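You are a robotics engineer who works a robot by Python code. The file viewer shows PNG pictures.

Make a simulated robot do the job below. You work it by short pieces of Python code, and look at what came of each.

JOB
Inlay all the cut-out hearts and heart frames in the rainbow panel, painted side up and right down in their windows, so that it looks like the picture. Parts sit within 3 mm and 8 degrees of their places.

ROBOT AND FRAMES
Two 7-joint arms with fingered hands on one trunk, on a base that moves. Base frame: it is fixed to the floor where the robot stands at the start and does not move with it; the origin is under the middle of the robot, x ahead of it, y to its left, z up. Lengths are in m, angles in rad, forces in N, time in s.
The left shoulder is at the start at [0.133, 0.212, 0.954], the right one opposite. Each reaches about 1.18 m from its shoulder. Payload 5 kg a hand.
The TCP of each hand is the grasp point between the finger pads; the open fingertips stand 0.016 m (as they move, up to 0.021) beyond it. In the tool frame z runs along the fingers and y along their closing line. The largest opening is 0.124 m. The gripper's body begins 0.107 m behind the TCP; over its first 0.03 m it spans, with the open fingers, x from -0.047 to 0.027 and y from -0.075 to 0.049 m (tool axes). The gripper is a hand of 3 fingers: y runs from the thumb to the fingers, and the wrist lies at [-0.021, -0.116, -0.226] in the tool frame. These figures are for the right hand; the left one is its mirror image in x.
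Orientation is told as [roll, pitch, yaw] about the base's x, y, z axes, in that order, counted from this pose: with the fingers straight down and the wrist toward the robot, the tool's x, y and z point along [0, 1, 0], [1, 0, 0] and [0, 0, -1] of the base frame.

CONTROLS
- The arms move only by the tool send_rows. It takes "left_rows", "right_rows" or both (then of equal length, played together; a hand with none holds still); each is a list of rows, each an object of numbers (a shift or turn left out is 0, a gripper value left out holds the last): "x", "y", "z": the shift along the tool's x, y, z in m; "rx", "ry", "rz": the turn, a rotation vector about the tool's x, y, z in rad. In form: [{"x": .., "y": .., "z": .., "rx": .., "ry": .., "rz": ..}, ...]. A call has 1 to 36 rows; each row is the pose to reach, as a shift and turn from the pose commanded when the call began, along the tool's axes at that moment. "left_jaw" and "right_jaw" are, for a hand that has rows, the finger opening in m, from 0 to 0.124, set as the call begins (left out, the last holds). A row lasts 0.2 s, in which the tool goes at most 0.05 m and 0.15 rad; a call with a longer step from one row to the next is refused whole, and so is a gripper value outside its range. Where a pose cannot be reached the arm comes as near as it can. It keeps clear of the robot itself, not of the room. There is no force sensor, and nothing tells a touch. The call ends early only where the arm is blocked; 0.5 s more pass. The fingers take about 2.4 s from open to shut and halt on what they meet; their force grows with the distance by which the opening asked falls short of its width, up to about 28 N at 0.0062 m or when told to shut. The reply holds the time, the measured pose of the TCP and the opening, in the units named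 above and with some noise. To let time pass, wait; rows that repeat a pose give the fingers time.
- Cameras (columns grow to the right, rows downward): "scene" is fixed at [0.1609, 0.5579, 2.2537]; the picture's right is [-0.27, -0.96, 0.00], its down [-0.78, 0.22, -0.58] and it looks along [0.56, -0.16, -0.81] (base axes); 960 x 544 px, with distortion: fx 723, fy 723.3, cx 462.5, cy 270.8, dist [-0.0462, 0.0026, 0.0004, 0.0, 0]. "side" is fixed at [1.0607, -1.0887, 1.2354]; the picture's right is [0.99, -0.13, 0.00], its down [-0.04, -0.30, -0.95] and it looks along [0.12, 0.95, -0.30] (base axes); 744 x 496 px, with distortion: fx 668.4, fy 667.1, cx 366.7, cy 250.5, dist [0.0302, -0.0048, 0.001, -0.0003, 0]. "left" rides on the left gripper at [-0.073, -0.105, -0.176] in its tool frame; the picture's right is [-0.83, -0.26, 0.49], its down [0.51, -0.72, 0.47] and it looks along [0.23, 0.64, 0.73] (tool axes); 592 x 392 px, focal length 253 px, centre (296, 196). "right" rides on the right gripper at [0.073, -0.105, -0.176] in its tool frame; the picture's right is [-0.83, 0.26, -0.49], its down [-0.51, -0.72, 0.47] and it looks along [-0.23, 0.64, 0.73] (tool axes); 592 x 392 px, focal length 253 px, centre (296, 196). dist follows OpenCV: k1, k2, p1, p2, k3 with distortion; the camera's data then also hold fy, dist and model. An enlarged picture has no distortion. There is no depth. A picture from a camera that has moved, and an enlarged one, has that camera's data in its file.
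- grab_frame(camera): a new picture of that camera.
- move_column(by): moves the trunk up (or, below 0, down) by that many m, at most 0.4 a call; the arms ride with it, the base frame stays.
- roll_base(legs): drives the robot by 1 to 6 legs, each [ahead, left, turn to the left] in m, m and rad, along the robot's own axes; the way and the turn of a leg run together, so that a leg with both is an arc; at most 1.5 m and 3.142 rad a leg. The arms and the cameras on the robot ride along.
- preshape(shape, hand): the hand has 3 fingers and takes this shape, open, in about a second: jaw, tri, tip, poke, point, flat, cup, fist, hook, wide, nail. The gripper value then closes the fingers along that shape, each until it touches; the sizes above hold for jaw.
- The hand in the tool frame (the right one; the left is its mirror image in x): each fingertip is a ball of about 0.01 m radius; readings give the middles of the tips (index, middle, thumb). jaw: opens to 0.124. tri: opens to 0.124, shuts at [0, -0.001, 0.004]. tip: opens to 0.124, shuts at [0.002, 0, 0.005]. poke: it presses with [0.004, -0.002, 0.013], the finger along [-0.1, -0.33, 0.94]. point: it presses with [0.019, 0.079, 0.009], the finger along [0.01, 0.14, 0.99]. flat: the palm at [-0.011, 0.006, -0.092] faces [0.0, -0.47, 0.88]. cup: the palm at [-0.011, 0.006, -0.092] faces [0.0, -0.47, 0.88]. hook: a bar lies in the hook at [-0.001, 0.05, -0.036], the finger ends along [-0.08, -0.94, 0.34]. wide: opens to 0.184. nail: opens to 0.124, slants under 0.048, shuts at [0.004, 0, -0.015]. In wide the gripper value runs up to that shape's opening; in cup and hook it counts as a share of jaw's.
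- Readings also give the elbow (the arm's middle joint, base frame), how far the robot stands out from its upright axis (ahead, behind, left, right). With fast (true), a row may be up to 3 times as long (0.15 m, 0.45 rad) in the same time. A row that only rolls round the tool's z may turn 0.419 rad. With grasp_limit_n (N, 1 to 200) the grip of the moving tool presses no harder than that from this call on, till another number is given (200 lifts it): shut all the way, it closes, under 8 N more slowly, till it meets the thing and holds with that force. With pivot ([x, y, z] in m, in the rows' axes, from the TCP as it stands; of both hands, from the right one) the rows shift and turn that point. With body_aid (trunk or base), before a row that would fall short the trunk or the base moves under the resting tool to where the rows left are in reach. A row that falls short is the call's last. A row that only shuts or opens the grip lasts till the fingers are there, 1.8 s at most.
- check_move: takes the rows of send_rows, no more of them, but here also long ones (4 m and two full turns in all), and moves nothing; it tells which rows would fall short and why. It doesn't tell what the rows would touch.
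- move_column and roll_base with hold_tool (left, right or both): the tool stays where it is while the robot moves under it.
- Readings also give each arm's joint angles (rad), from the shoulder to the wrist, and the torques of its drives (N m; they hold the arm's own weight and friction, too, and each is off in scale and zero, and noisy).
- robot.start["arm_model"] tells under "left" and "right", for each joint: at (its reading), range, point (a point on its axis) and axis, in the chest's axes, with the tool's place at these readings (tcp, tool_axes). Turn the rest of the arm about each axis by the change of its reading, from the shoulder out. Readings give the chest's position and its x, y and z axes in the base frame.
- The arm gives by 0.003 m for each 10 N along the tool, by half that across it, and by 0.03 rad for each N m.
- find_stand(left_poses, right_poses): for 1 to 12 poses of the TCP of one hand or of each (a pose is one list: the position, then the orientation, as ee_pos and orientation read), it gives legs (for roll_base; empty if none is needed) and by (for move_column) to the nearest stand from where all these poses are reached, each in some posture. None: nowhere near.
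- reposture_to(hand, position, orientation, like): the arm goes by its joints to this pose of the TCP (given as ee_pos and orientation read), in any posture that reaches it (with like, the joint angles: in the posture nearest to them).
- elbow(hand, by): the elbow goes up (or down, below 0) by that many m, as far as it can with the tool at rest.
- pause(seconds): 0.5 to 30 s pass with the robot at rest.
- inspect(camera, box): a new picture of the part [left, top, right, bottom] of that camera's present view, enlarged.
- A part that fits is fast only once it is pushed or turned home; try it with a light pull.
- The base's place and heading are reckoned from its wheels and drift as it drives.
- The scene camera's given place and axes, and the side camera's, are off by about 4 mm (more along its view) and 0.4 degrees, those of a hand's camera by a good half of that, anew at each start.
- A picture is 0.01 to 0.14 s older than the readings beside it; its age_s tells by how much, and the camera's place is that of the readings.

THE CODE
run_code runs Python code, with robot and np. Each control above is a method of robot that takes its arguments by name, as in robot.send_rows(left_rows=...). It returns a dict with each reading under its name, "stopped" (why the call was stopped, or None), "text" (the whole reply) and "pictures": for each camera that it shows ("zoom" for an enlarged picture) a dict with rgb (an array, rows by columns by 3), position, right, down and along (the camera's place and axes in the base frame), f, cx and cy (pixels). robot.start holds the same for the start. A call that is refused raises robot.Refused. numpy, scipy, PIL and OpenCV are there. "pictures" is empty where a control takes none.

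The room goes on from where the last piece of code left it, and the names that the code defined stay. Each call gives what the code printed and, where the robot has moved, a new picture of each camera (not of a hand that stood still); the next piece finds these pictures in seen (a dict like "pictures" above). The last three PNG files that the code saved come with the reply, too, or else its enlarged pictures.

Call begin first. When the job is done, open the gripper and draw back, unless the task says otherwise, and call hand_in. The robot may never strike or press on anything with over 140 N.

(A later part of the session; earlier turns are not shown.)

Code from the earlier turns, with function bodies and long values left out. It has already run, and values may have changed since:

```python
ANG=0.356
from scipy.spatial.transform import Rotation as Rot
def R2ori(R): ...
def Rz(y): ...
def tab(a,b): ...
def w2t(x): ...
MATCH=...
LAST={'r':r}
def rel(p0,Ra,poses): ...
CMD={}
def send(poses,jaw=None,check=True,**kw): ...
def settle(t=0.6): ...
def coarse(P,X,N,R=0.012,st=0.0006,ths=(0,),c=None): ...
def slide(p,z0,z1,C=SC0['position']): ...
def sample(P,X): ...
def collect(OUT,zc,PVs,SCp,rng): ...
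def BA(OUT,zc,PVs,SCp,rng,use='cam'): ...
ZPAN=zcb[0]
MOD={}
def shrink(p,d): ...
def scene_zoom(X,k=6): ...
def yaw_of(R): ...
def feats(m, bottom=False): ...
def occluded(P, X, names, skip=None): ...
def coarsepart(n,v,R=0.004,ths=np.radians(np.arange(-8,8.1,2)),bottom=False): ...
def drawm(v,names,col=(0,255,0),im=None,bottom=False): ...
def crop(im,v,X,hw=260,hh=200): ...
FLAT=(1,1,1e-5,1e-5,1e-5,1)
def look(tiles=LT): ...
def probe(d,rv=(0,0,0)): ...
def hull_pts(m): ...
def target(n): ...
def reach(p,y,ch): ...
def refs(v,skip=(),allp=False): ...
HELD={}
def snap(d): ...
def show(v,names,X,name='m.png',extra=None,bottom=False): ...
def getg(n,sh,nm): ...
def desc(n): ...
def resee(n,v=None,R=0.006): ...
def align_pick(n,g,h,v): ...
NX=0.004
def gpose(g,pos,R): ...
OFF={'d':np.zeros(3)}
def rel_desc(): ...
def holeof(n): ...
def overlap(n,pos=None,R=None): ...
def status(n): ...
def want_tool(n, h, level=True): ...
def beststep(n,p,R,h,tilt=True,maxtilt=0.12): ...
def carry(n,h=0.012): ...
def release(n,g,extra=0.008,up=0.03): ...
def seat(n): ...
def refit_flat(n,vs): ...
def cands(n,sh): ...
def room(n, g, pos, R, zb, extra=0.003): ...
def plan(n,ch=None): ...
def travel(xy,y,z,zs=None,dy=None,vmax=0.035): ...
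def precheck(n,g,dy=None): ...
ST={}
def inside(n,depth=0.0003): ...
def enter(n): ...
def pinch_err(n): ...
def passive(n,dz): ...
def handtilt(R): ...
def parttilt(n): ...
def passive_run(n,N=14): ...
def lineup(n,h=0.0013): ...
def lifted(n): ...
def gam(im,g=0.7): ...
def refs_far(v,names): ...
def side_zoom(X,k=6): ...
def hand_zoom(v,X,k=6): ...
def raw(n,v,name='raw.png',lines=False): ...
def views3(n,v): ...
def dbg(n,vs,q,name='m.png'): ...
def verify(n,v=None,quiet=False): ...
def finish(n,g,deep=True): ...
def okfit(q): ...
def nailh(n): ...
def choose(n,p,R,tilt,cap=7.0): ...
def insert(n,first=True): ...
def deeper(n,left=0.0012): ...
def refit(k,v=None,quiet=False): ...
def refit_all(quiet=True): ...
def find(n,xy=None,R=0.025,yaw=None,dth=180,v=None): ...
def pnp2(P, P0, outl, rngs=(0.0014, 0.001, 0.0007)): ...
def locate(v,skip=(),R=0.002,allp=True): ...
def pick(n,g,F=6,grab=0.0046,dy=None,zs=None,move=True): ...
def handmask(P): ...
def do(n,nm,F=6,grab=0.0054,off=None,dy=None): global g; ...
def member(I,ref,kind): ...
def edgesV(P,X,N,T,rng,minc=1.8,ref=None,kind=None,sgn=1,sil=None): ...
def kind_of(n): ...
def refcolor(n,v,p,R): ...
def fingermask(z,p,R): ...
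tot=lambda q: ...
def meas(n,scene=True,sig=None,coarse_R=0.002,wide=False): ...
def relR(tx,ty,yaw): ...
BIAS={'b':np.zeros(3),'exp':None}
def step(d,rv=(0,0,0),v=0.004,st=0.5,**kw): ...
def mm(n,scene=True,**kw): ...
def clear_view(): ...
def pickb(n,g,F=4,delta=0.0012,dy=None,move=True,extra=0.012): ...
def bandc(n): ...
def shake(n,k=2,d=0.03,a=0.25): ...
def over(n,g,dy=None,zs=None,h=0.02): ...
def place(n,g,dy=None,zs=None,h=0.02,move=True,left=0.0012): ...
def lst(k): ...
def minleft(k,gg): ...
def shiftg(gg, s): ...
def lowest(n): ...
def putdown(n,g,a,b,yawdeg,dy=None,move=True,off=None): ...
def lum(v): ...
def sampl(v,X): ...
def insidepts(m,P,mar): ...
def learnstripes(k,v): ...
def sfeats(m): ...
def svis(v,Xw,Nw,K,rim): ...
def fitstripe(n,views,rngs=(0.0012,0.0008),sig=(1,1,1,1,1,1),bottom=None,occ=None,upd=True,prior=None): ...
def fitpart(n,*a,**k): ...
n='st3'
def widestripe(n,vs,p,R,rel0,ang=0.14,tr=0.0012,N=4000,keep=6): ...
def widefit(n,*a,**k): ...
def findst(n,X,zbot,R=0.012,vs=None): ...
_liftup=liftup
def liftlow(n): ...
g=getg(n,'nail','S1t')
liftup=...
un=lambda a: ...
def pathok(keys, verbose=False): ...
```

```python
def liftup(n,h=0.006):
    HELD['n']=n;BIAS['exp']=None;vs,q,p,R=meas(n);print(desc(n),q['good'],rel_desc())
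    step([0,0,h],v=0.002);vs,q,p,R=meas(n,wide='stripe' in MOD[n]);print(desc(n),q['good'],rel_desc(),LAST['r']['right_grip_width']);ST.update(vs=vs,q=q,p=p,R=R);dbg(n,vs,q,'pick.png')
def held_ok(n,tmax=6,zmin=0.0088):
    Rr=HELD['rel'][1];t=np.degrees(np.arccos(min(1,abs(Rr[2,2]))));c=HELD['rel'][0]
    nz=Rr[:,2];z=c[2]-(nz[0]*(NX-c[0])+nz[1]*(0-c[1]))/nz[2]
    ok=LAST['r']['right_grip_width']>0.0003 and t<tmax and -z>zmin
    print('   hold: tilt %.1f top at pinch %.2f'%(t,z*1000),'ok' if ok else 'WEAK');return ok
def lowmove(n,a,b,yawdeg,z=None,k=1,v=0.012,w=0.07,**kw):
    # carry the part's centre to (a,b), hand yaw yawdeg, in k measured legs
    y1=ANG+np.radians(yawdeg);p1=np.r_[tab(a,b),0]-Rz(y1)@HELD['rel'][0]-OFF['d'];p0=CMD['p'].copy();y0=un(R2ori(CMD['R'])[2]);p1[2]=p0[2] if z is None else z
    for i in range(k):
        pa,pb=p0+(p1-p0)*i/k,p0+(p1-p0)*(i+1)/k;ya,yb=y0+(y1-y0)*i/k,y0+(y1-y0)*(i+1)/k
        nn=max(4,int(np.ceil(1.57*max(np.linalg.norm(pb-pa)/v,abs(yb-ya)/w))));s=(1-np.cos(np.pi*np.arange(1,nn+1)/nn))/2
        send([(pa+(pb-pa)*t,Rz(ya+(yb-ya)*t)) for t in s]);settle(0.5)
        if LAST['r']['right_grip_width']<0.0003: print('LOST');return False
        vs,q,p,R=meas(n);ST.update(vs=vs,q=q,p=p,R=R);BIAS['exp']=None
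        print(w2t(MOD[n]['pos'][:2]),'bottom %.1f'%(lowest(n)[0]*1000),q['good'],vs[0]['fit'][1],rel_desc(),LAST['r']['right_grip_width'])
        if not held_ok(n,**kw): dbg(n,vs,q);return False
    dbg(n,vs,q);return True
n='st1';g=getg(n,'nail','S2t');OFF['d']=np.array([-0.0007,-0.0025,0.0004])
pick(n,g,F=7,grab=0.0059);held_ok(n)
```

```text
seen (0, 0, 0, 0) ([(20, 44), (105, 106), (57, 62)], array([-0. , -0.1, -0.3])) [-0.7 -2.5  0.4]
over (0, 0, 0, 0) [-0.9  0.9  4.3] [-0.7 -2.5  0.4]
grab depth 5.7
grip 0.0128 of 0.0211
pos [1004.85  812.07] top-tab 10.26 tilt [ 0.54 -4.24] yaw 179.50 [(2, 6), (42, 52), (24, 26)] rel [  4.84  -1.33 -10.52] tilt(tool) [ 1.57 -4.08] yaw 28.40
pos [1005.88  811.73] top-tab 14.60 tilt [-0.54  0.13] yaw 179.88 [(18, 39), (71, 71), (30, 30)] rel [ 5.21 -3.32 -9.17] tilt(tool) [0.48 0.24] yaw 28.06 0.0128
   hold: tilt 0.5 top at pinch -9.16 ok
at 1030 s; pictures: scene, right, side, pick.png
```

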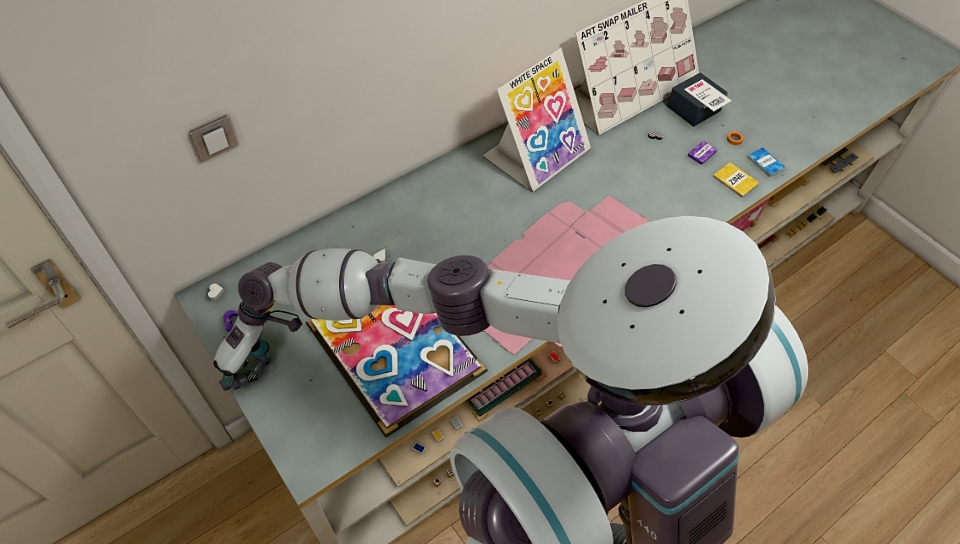

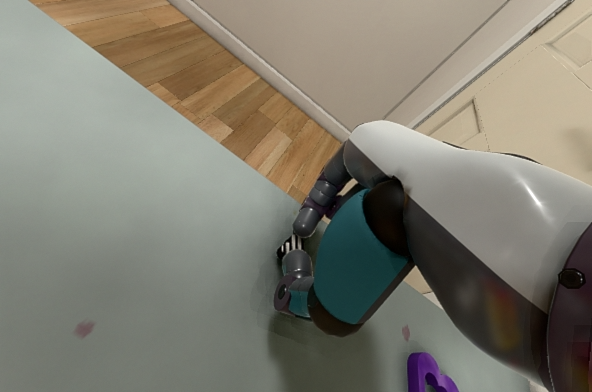

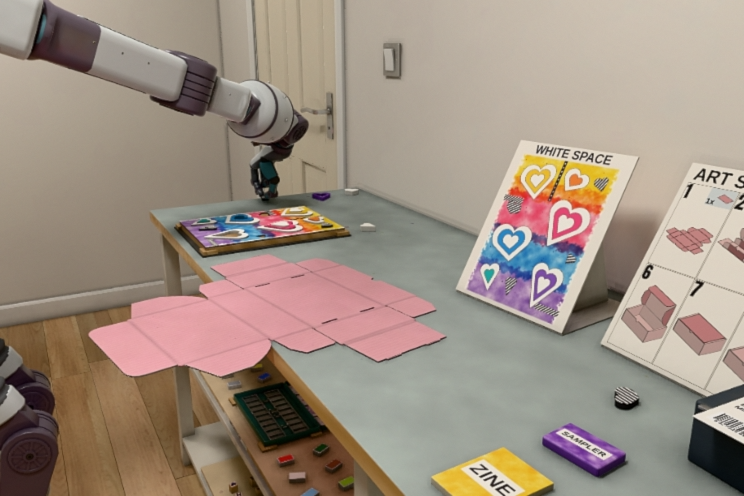

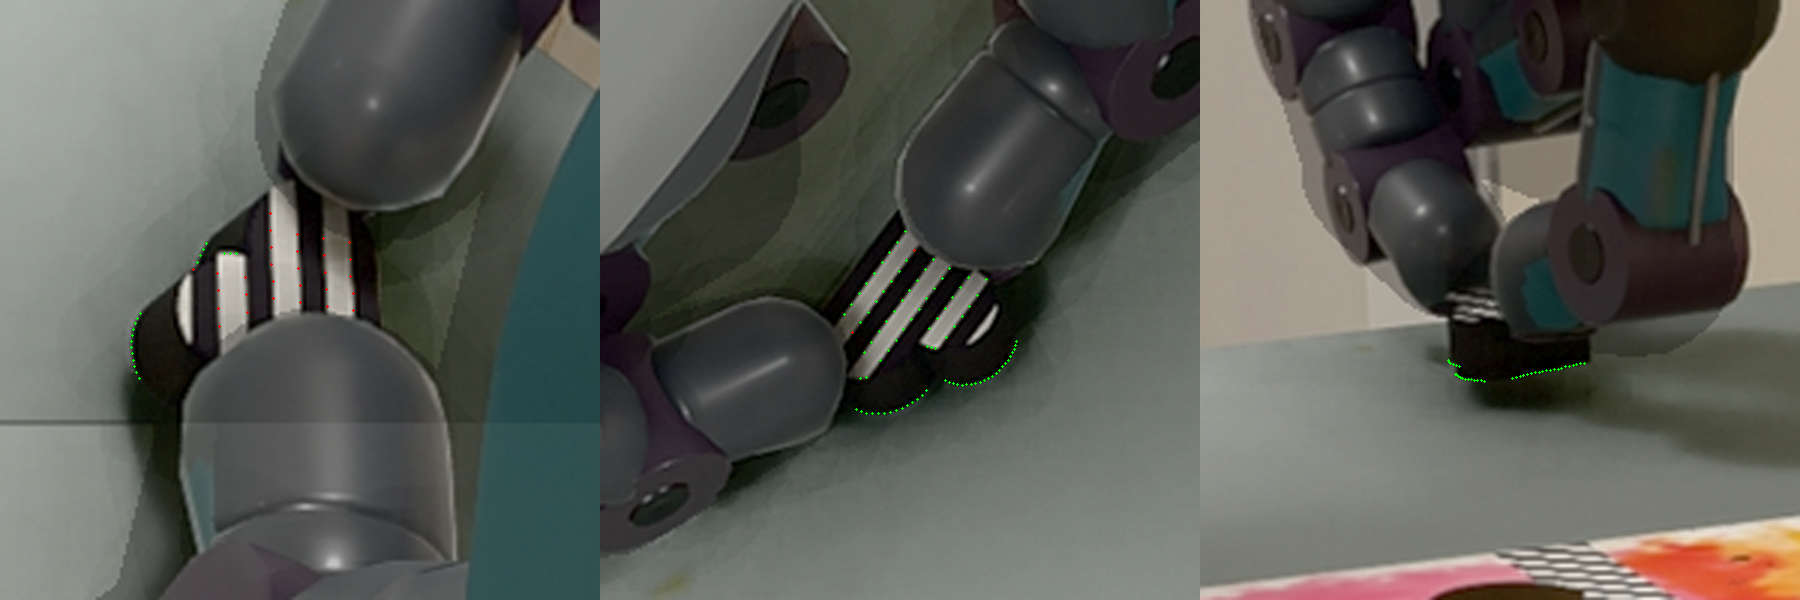

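```python
ok=lowmove(n,0.2,0.13,60,k=1,zmin=0.008) and lowmove(n,0.2,0.13,-30,k=2,zmin=0.008)
```

```text
[0.1979 0.1325] bottom 3.9 [(40, 44), (10, 17), (17, 17)] 0 rel [ 5.54 -3.6  -9.48] tilt(tool) [2.02 1.49] yaw 27.92 0.0128
   hold: tilt 2.5 top at pinch -9.44 ok
[0.1991 0.1295] bottom 2.8 [(42, 44), (0, 0), (53, 53)] 276 rel [ 6.05 -4.   -8.58] tilt(tool) [ 2.32 -3.78] yaw 29.02 0.0117
   hold: tilt 4.4 top at pinch -8.92 ok
[0.2006 0.1302] bottom 2.5 [(40, 43), (0, 0), (37, 37)] 191 rel [ 6.01 -3.93 -8.54] tilt(tool) [ 3.02 -2.96] yaw 28.90 0.0118
   hold: tilt 4.2 top at pinch -8.85 ok
at 1044 s; pictures: scene, right, side, m.png
```

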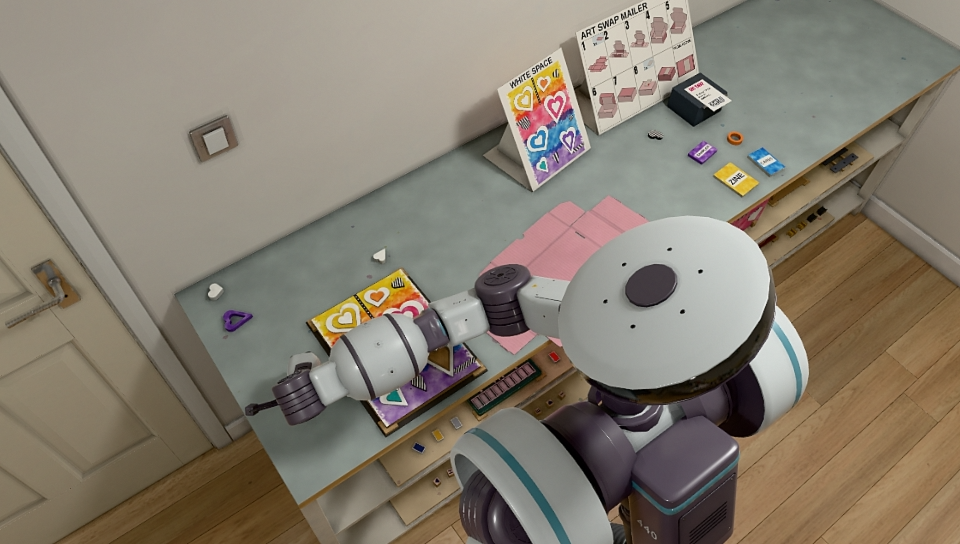

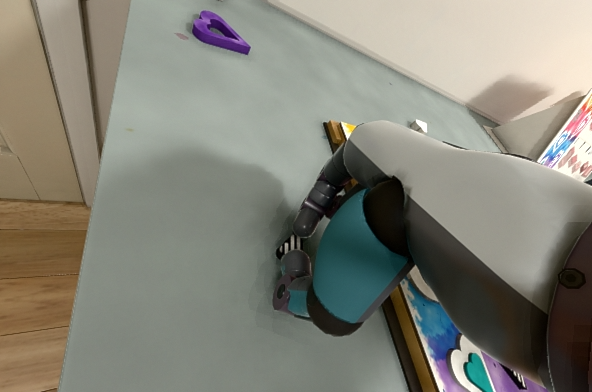

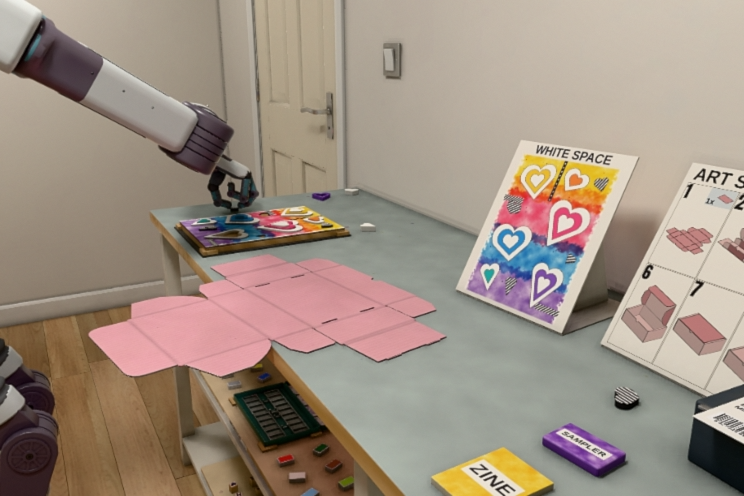

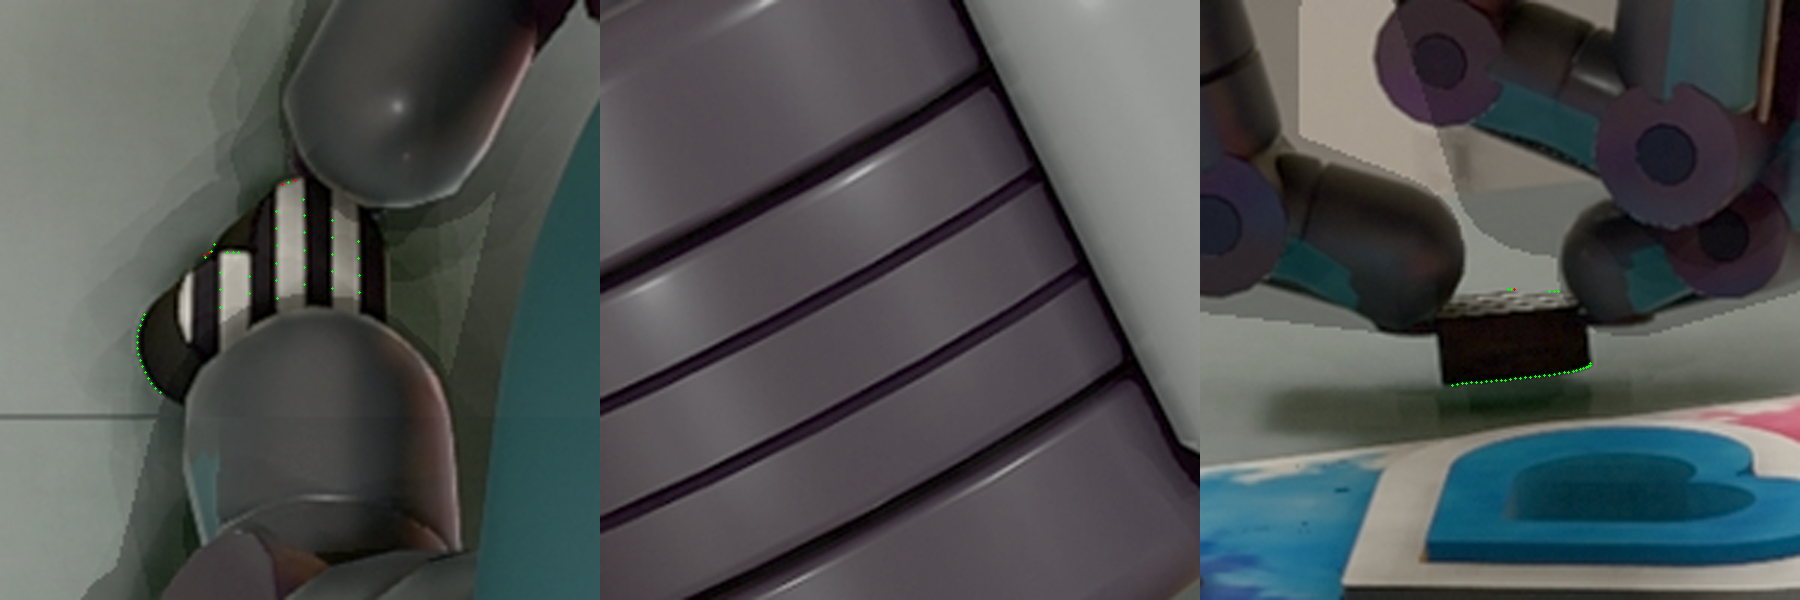

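```python
putdown(n,g,0,0,0,move=False)
g=getg(n,'nail','S2f');print(np.degrees(un(gpose(g,MOD[n]['pos'],MOD[n]['R'])[1])-ANG))
if precheck(n,g):
    pick(n,g,F=7,grab=0.0059,zs=0.84);held_ok(n)
```

```text
pos [927.09 700.03] top-tab 13.26 tilt [-2.61  3.75] yaw 51.45 [(40, 43), (0, 0), (36, 36)] (0.12, 194, 196, 198) bottom 2.4..4.2 rel [ 6.   -3.89 -8.48] tilt(tool) [ 3.34 -2.88] yaw 29.05
down pos [927.32 699.27] top-tab 9.90 tilt [-0.  0.] yaw 52.59 [(95, 96), (0, 0), (30, 44)]
156.5881392511896
st1 S2f right hand would fall short: row 10, 11, 12, 13, 14 (row 10: joint 2, 6 at its end (1 is at the shoulder); short by 0.002 m and 1.99 rad; another posture of the arm reaches the last pose; with body_aid the robot looks for a place from which the rows are in reach)
at 1049 s; pictures: scene, right, side, m.png
```

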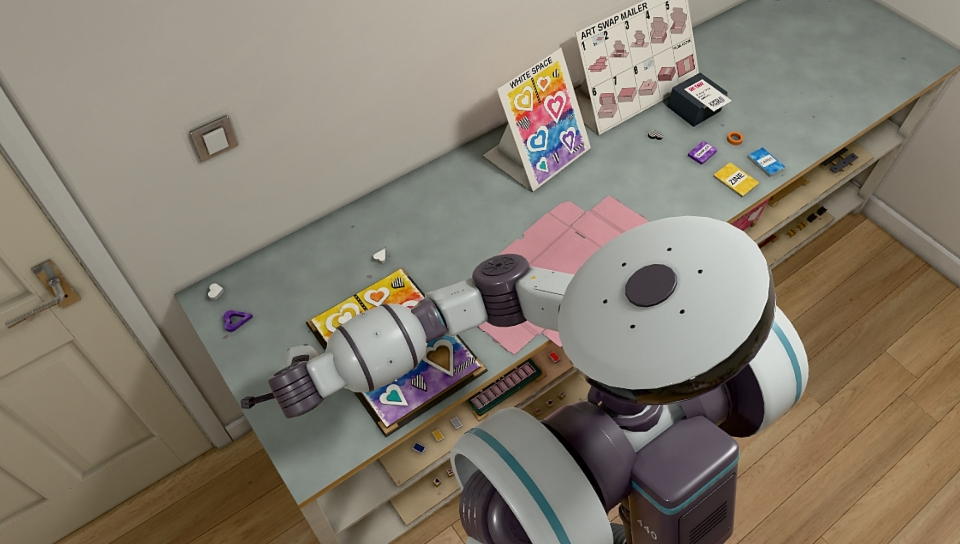

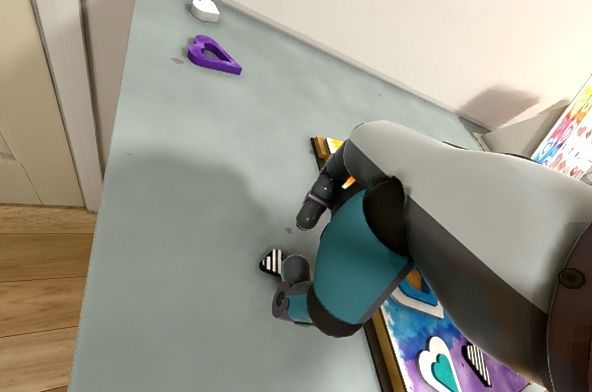

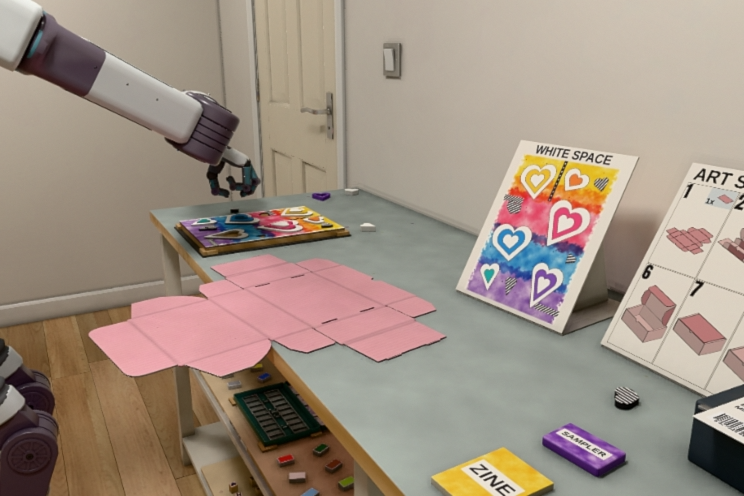

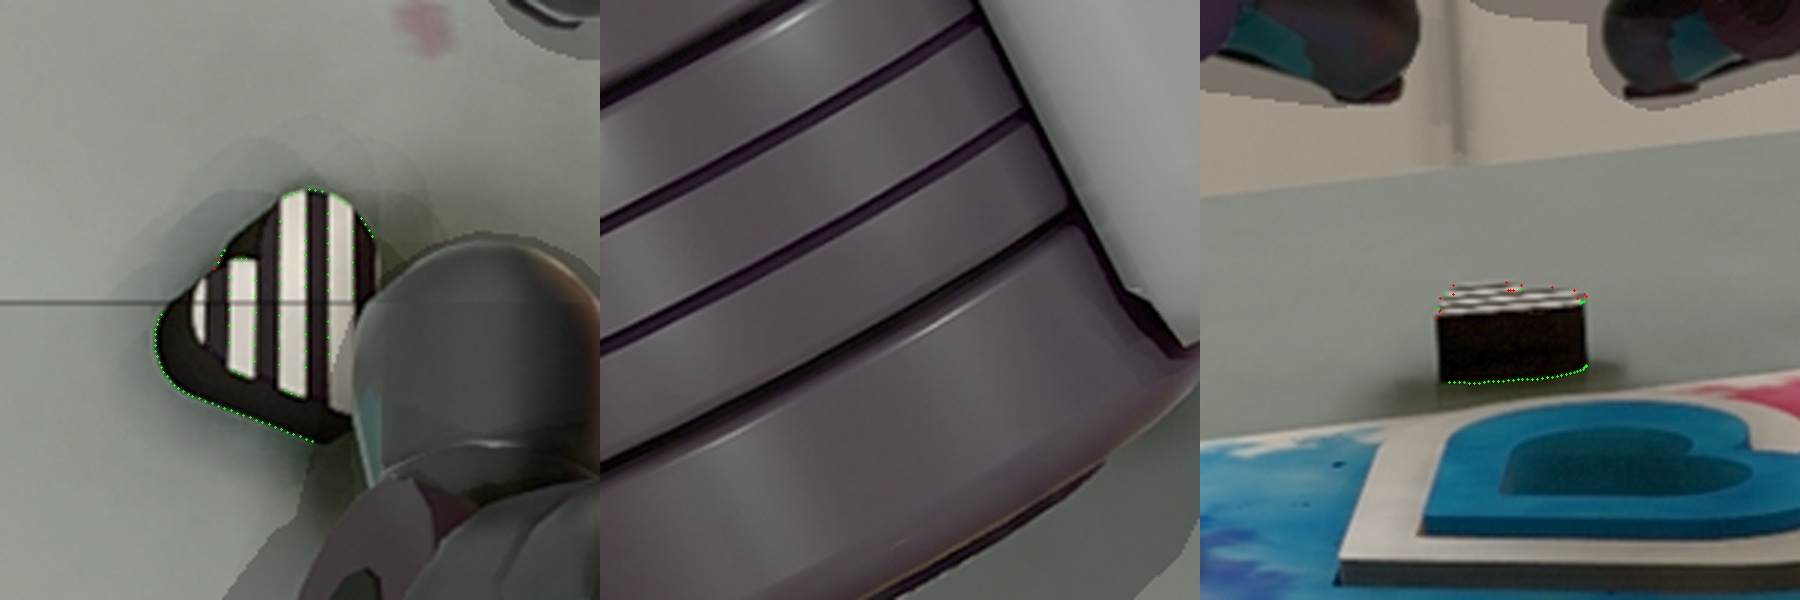

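```python
a,b=w2t(MOD[n]['pos'][:2]);ta,tb=w2t(target(n)[0][:2]);print(a,b,ta,tb)
for z in (0.825,0.84):
    print(z,pathok([(a,b,z,90),(a,b,z,157),(a,b,0.80,157),(a,b,0.808,157),(a,b,0.808,110),(a,b,0.845,110),(ta,tb,0.845,96),(ta,tb,0.82,96)],True))
lst(n)
```

```text
0.2004554600586252 0.13122178268915438 0.165832757789442 0.4560512186065972
    [10 15 16 17 20 21 27 28] : row 15, 16, 17, 18 (row 15: joint 2, 6 at its end (1 is at the shoulder); short by 0.0 m and 2.042 rad; another posture of the arm reaches the last pose; with body_aid the
0.825 False
    [10 15 16 17 20 21 27 28] : row 15, 16, 17, 18 (row 15: joint 2, 6 at its end (1 is at the shoulder); short by 0.0 m and 2.007 rad; another posture of the arm reaches the last pose; with body_aid the
0.84 False
   st1 LL+ 122 -> 62 w 23.0 com 2.7 room 50 None / -4 pink OK
   st1 LL- -58 -> -118 w 23.0 com -2.7 room 50 None / -5 pink row 20, 21, 22, 23, 24, 25, 26, 27 (row 20: joint 6, 7 at its end (1
   st1 S1f -101 -> -161 w 20.1 com 2.1 room 50 None / -8 pink row 10, 11, 12, 24, 25, 26, 27 (row 10: joint 2, 6 at its end (1 is a
   st1 S1t 79 -> 19 w 20.1 com -2.1 room 50 None / -7 pink OK
   st1 S2f 157 -> 96 w 21.1 com -0.4 room 50 None / 12 Fc row 10, 11, 12, 13, 14 (row 10: joint 2, 6 at its end (1 is at the sh
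   st1 S2t -23 -> -84 w 21.1 com 0.4 room 50 None / 12 Fc OK
at 1049 s; pictures: scene, side
```

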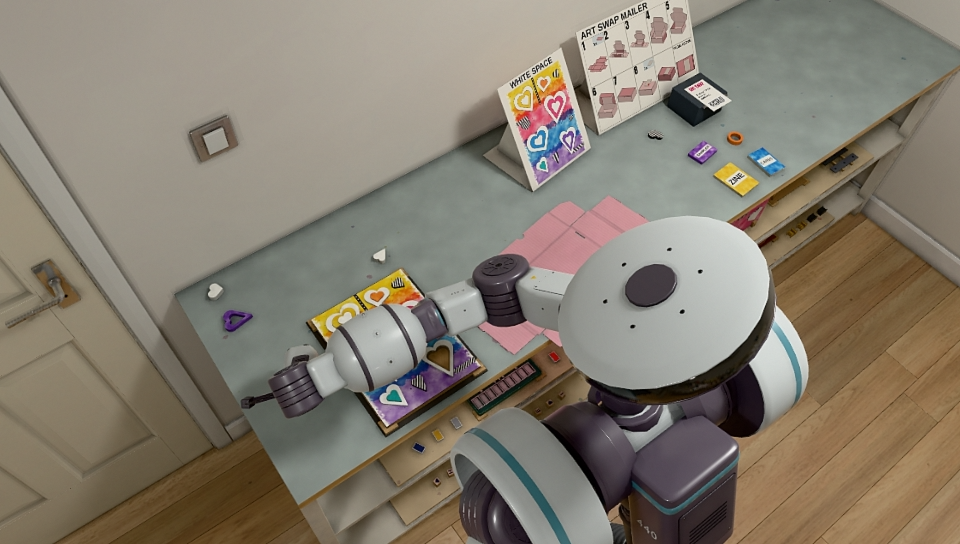

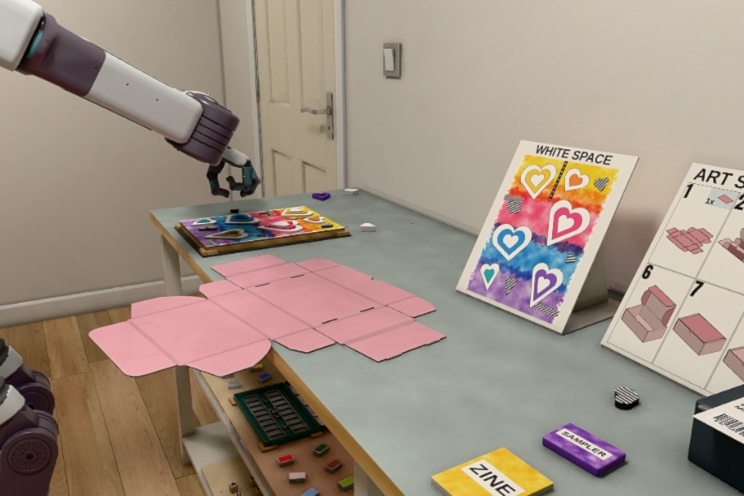

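```python
travel(tab(0.2,0.15),ANG+np.radians(90),0.86,zs=0.86);print(LAST['r']['right_elbow'],LAST['r']['right_joint angles'])
if not precheck(n,g):
    LAST['r']=robot.elbow(hand='right',by=0.12);print(LAST['r']['right_elbow'],LAST['r']['right_joint angles'],LAST['r']['stopped'],LAST['r']['right_ee_pos'],CMD['p']);precheck(n,g)
```

```text
[1.0159, 0.1517, 1.1968] [1.689, 0.131, -1.758, 1.443, 1.569, -0.707, -0.332]
st1 S2f OK
at 1057 s; pictures: scene, right, side
```

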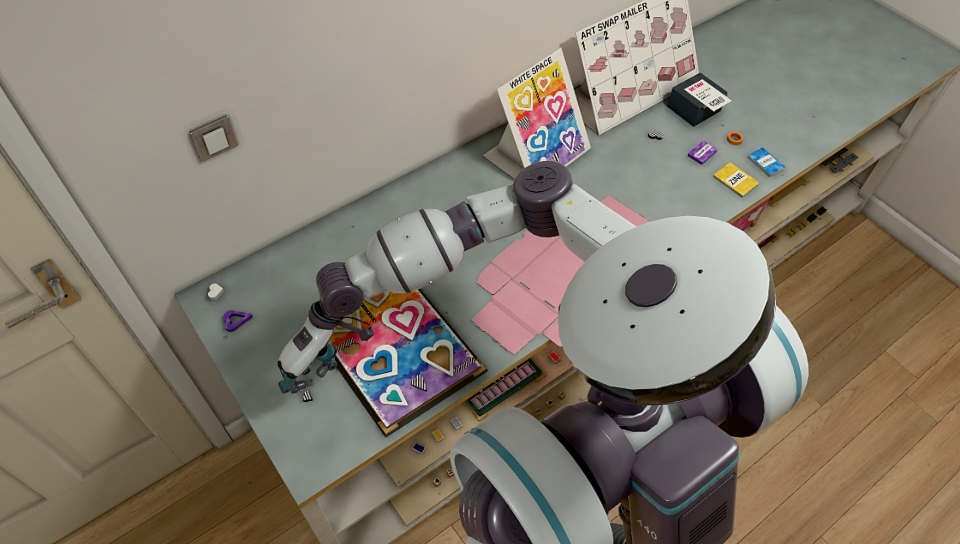

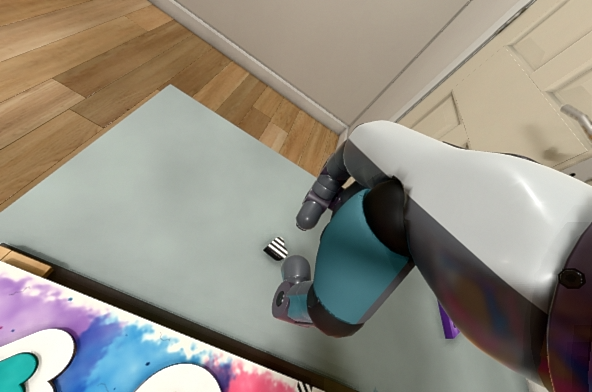

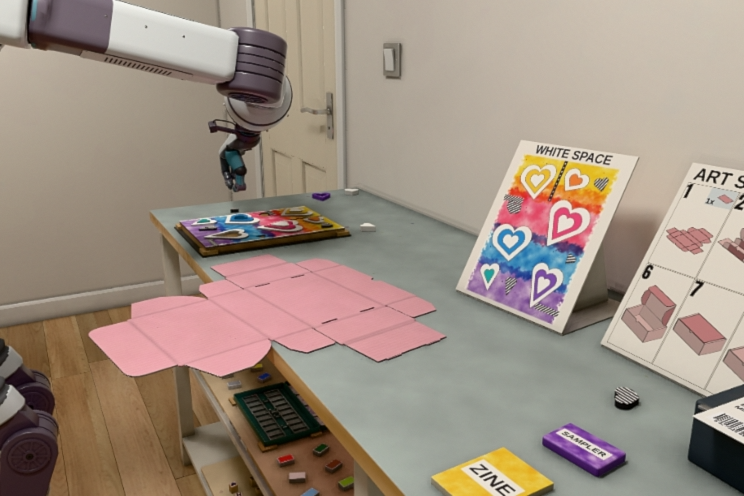

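```python
vs=[scene_zoom(MOD[n]['pos']),side_zoom(MOD[n]['pos'])];q=fitpart(n,vs[:1],(0.0012,0.0008),FLAT);print(q['good'],q['x']*1000)
pick(n,g,F=7,grab=0.0059,zs=0.86)
if held_ok(n,zmin=0.008): lowmove(n,0.24,0.14,96,k=1,zmin=0.008)
for k in MATCH: print(k,w2t(target(k)[0][:2]).round(3),end='; ')
```

```text
[(101, 101)] [-0.0442  0.5052 -0.     -0.     -0.     -4.326 ]
seen (0.21, 493, 573, 592) ([(90, 90), (3, 3), (40, 52)], array([ 0.1, -0.1,  1.1])) [ 0.6 -1.4  0.6]
over (0.24, 445, 530, 545) [-0.1 -0.4  5. ] [-0.1 -1.6 -0. ]
grab depth 6.0
grip 0.013 of 0.0211
pos [929.87 698.73] top-tab 10.24 tilt [ 0.49 -1.18] yaw 55.36 [(43, 46), (0, 0), (40, 40)] rel [  4.01  -0.97 -10.77] tilt(tool) [ 1.15 -0.58] yaw -148.68
pos [930.34 699.05] top-tab 14.42 tilt [-1.85 -1.65] yaw 55.03 [(52, 52), (0, 0), (34, 34)] rel [  3.74  -1.29 -10.34] tilt(tool) [1.78 1.73] yaw -148.34 0.012
   hold: tilt 2.5 top at pinch -10.29 ok
[0.2398 0.1407] bottom 4.4 [(53, 53), (70, 70), (32, 32)] 0 rel [ 3.58 -1.44 -9.77] tilt(tool) [ 2.49 -0.11] yaw -148.72 0.0126
   hold: tilt 2.5 top at pinch -9.76 ok
Fa [0.312 0.296]; Fb [0.168 0.298]; Fc [0.106 0.42 ]; Fd [0.236 0.409]; Forange [0.325 0.39 ]; Fteal [0.084 0.281]; st1 [0.166 0.456]; st2 [0.077 0.344]; st3 [0.328 0.45 ]; st4 [0.238 0.269]; yellow [0.312 0.296]; blue [0.167 0.298]; purple [0.103 0.419]; pink [0.234 0.41 ]; orange [0.324 0.39 ]; teal [0.081 0.281]; wh1 [0.167 0.298]; wh2 [0.311 0.297]; wh3 [0.101 0.418]; wh4 [0.231 0.409];
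at 1075 s; pictures: scene, right, side, pick.png, m.png
```

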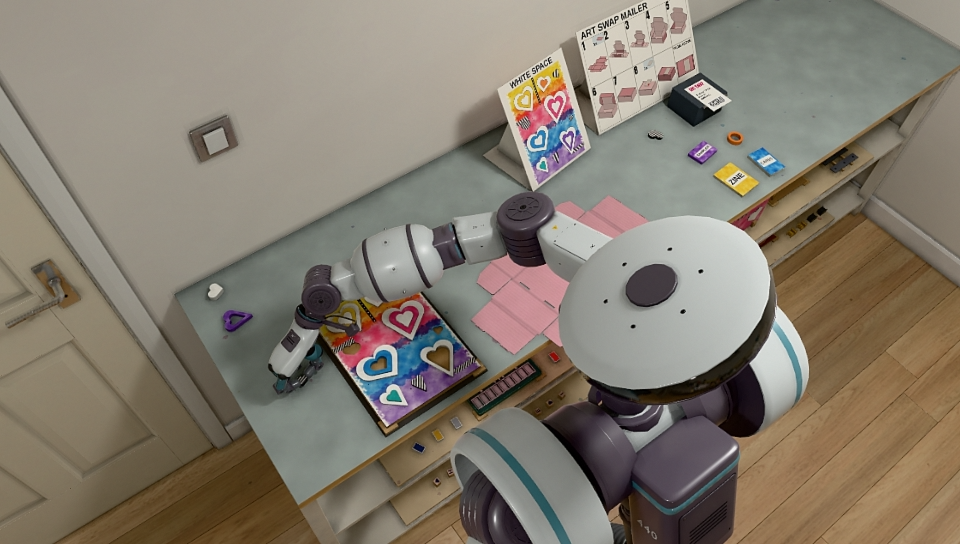

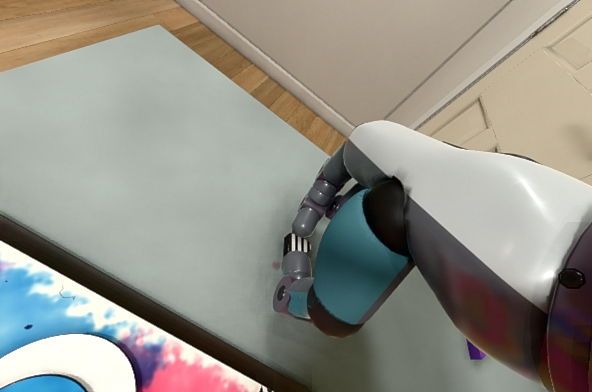

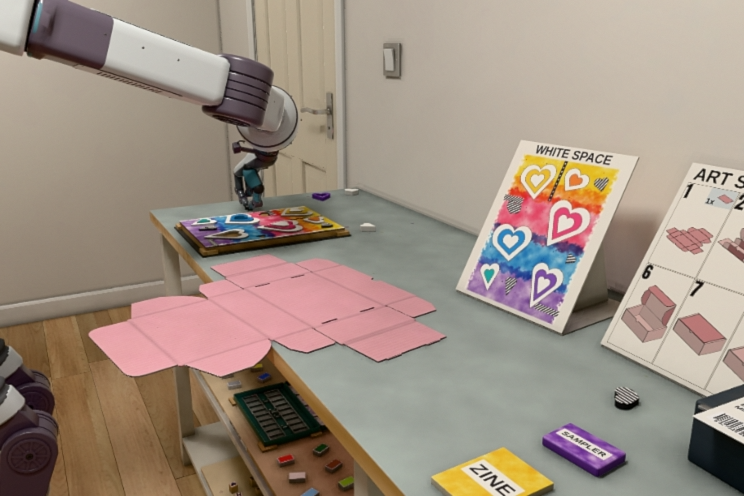

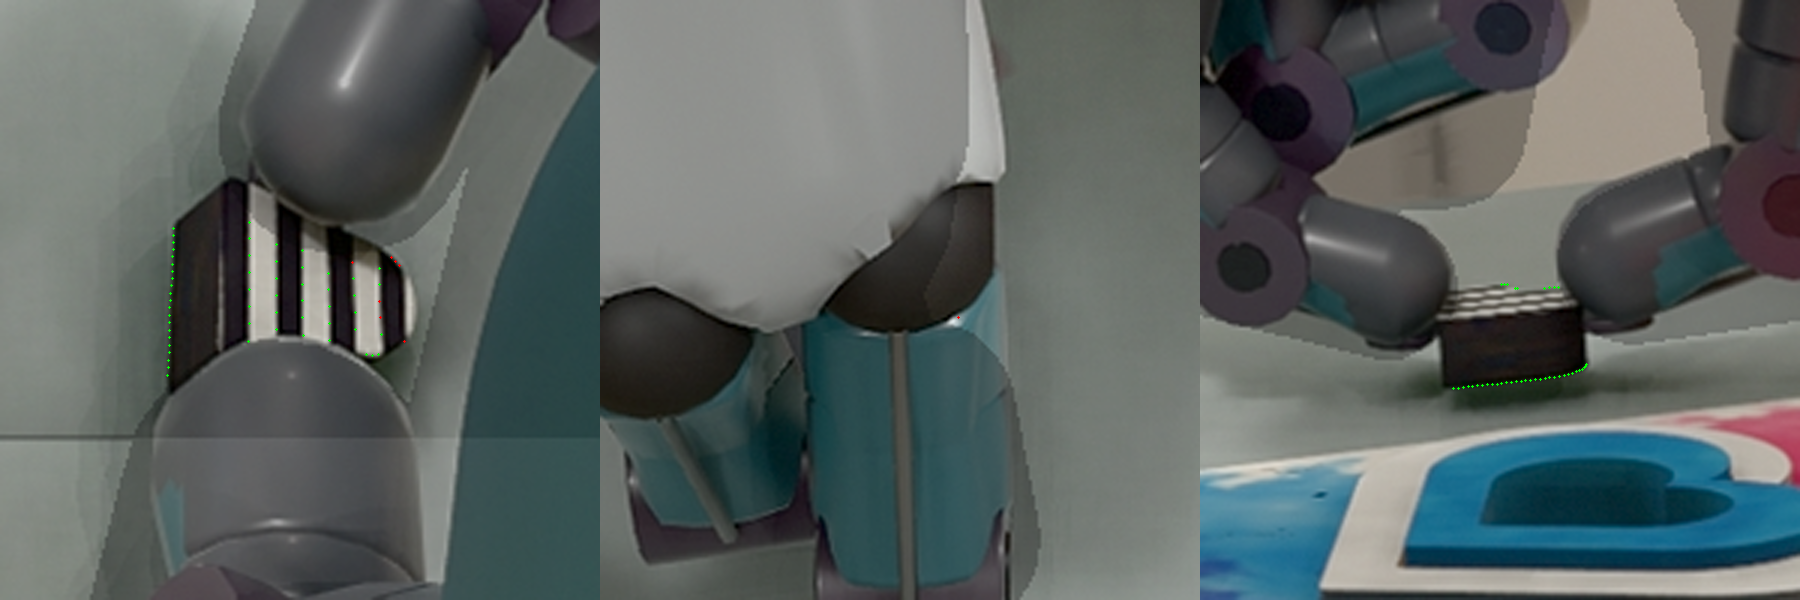

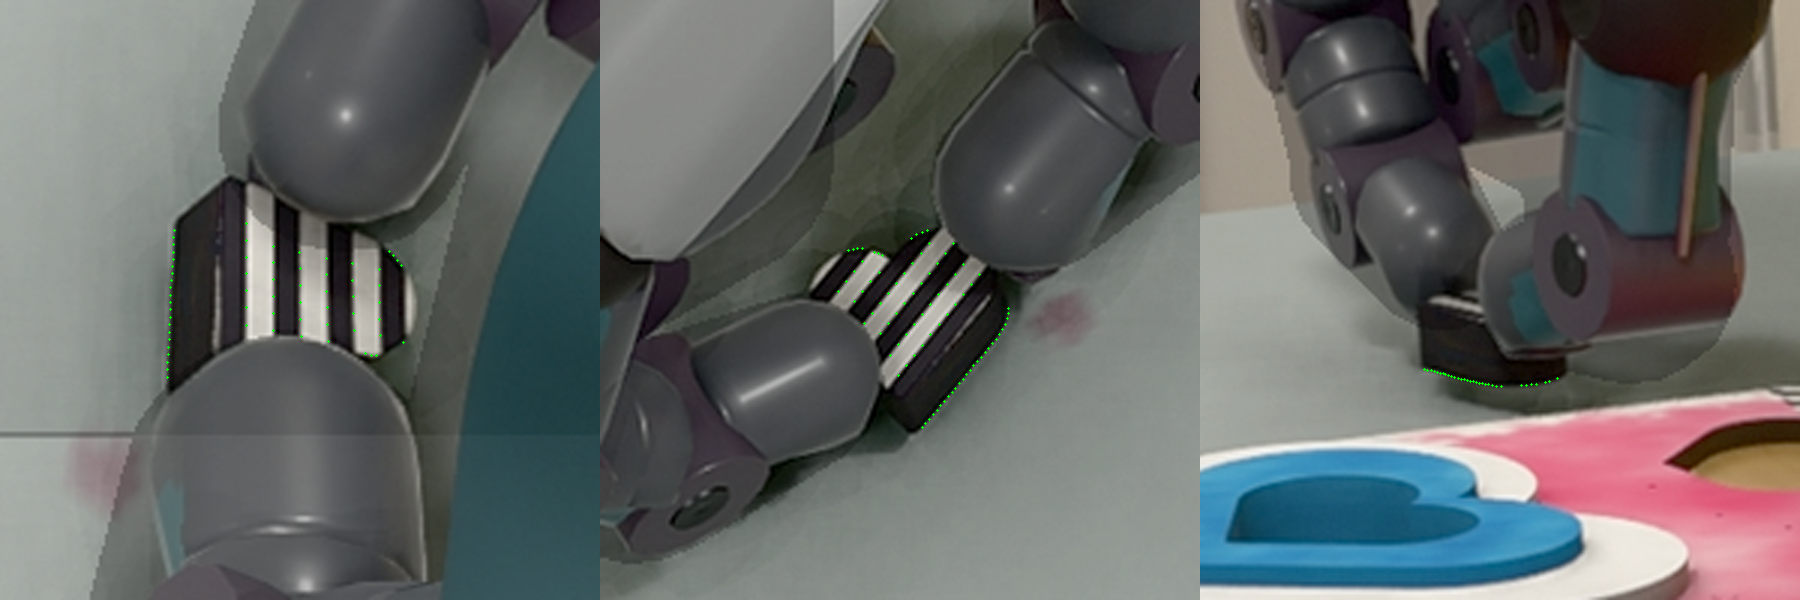

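```python
step([0,0,0.838-CMD['p'][2]],v=0.004)
ta,tb=w2t(target(n)[0][:2]);yt=np.degrees(un(R2ori(want_tool(n,0,False)[1])[2])-ANG);print(yt)
ok=lowmove(n,0.255,0.34,yt,zmin=0.008) and lowmove(n,0.19,0.44,yt,zmin=0.008) and lowmove(n,ta,tb,yt,zmin=0.008)
if ok: place(n,g,move=False,left=0.0015)
```

```text
93.09708900276996
[0.2543 0.3395] bottom 36.3 [(47, 47), (69, 69), (37, 37)] 1044 rel [ 3.9  -1.34 -9.83] tilt(tool) [ 2.42 -1.45] yaw -147.39 0.0127
   hold: tilt 2.8 top at pinch -9.86 ok
[0.1911 0.4403] bottom 35.3 [(45, 47), (63, 63), (18, 26)] 863 rel [ 3.7  -1.58 -9.49] tilt(tool) [ 2.22 -2.42] yaw -147.44 0.0127
   hold: tilt 3.3 top at pinch -9.55 ok
[0.166  0.4569] bottom 35.7 [(46, 46), (58, 58), (36, 36)] 682 rel [ 3.82 -1.54 -9.76] tilt(tool) [ 2.42 -2.22] yaw -147.42 0.0127
   hold: tilt 3.3 top at pinch -9.81 ok
dxy(grid) [ 0.69 -0.01] dyaw -1.46 tilt [-0.8 -3.4] | overlap 0.39 | bottom over rim 15.96..17.32 | over floor 20.59 [(46, 46), (59, 59), (35, 35)] 679 | rel [ 3.8 -1.6 -9.8] [ 2.5 -2.2] 
dxy(grid) [-0.18 -0.19] dyaw 0.01 tilt [-0.7  0.3] | overlap -0.19 | bottom over rim 4.87..5.16 | over floor 9.02 [(45, 46), (58, 58), (20, 20)] 636 | rel [ 3.8 -1.6 -9.8] [ 2.6 -1.7] 
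dxy(grid) [-0.31 -0.14] dyaw -0.09 tilt [-0.2  0.4] | overlap -0.16 | bottom over rim 1.94..2.11 | over floor 6.01 [(45, 46), (56, 57), (22, 24)] 646 | rel [ 3.8 -1.5 -9.7] [ 2.2 -1.9] 
dxy(grid) [-0.25 -0.2 ] dyaw -0.05 tilt [-0.6  0.8] | overlap -0.15 | bottom over rim 0.71..1.07 | over floor 4.87 [(28, 28), (34, 34), (0, 0)] 631 | rel [ 3.8 -1.5 -9.7] [ 2.2 -1.4] 
dxy(grid) [-0.51 -0.15] dyaw -0.18 tilt [-0.   0.2] | overlap -0.03 | bottom over rim 0.63..0.70 | over floor 4.66 [(28, 28), (35, 35), (0, 0)] 621 | rel [ 3.8 -1.5 -9.6] [ 2.2 -1.2] 
dxy(grid) [-0.51  0.47] dyaw -0.20 tilt [0.2 0.1] | overlap 0.26 | bottom over rim -0.35..-0.27 | over floor 3.69 [(23, 23), (33, 33), (0, 0)] 630 | rel [ 3.4 -1.1 -9.7] [ 2.1 -1.3] 
dxy(grid) [-0.34  0.36] dyaw -0.23 tilt [0.7 1. ] | overlap 0.06 | bottom over rim -1.44..-1.00 | over floor 2.81 [(22, 23), (34, 34), (0, 0)] 640 | rel [ 3.3 -1.  -9.7] [ 1.1 -1. ] 
dxy(grid) [-0.28  0.3 ] dyaw -0.09 tilt [0.3 0.6] | overlap -0.04 | bottom over rim -3.55..-3.30 | over floor 0.60 [(22, 23), (36, 36), (0, 0)] 624 | rel [ 3.3 -1.  -9.6] [ 1.7 -1.1] 
st1 dxy(grid) [-0.16  0.59] dyaw -0.15 tilt [ 0.4 -0.8] | overlap 0.14 | bottom over rim -4.20..-3.83 | over floor 0.00 [(37, 37), (66, 66), (21, 25)] [ 0.05  0.05  0.07  8.87 11.21  6.91] (0.17, 633, 675, 697)
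SEATED dxy(grid) [-0.11  0.45] dyaw -0.44 tilt [ 0. -0.] | overlap 0.01 | bottom over rim -4.00..-4.00 | over floor 0.00
at 1102 s; pictures: scene, right, side, m.png
```

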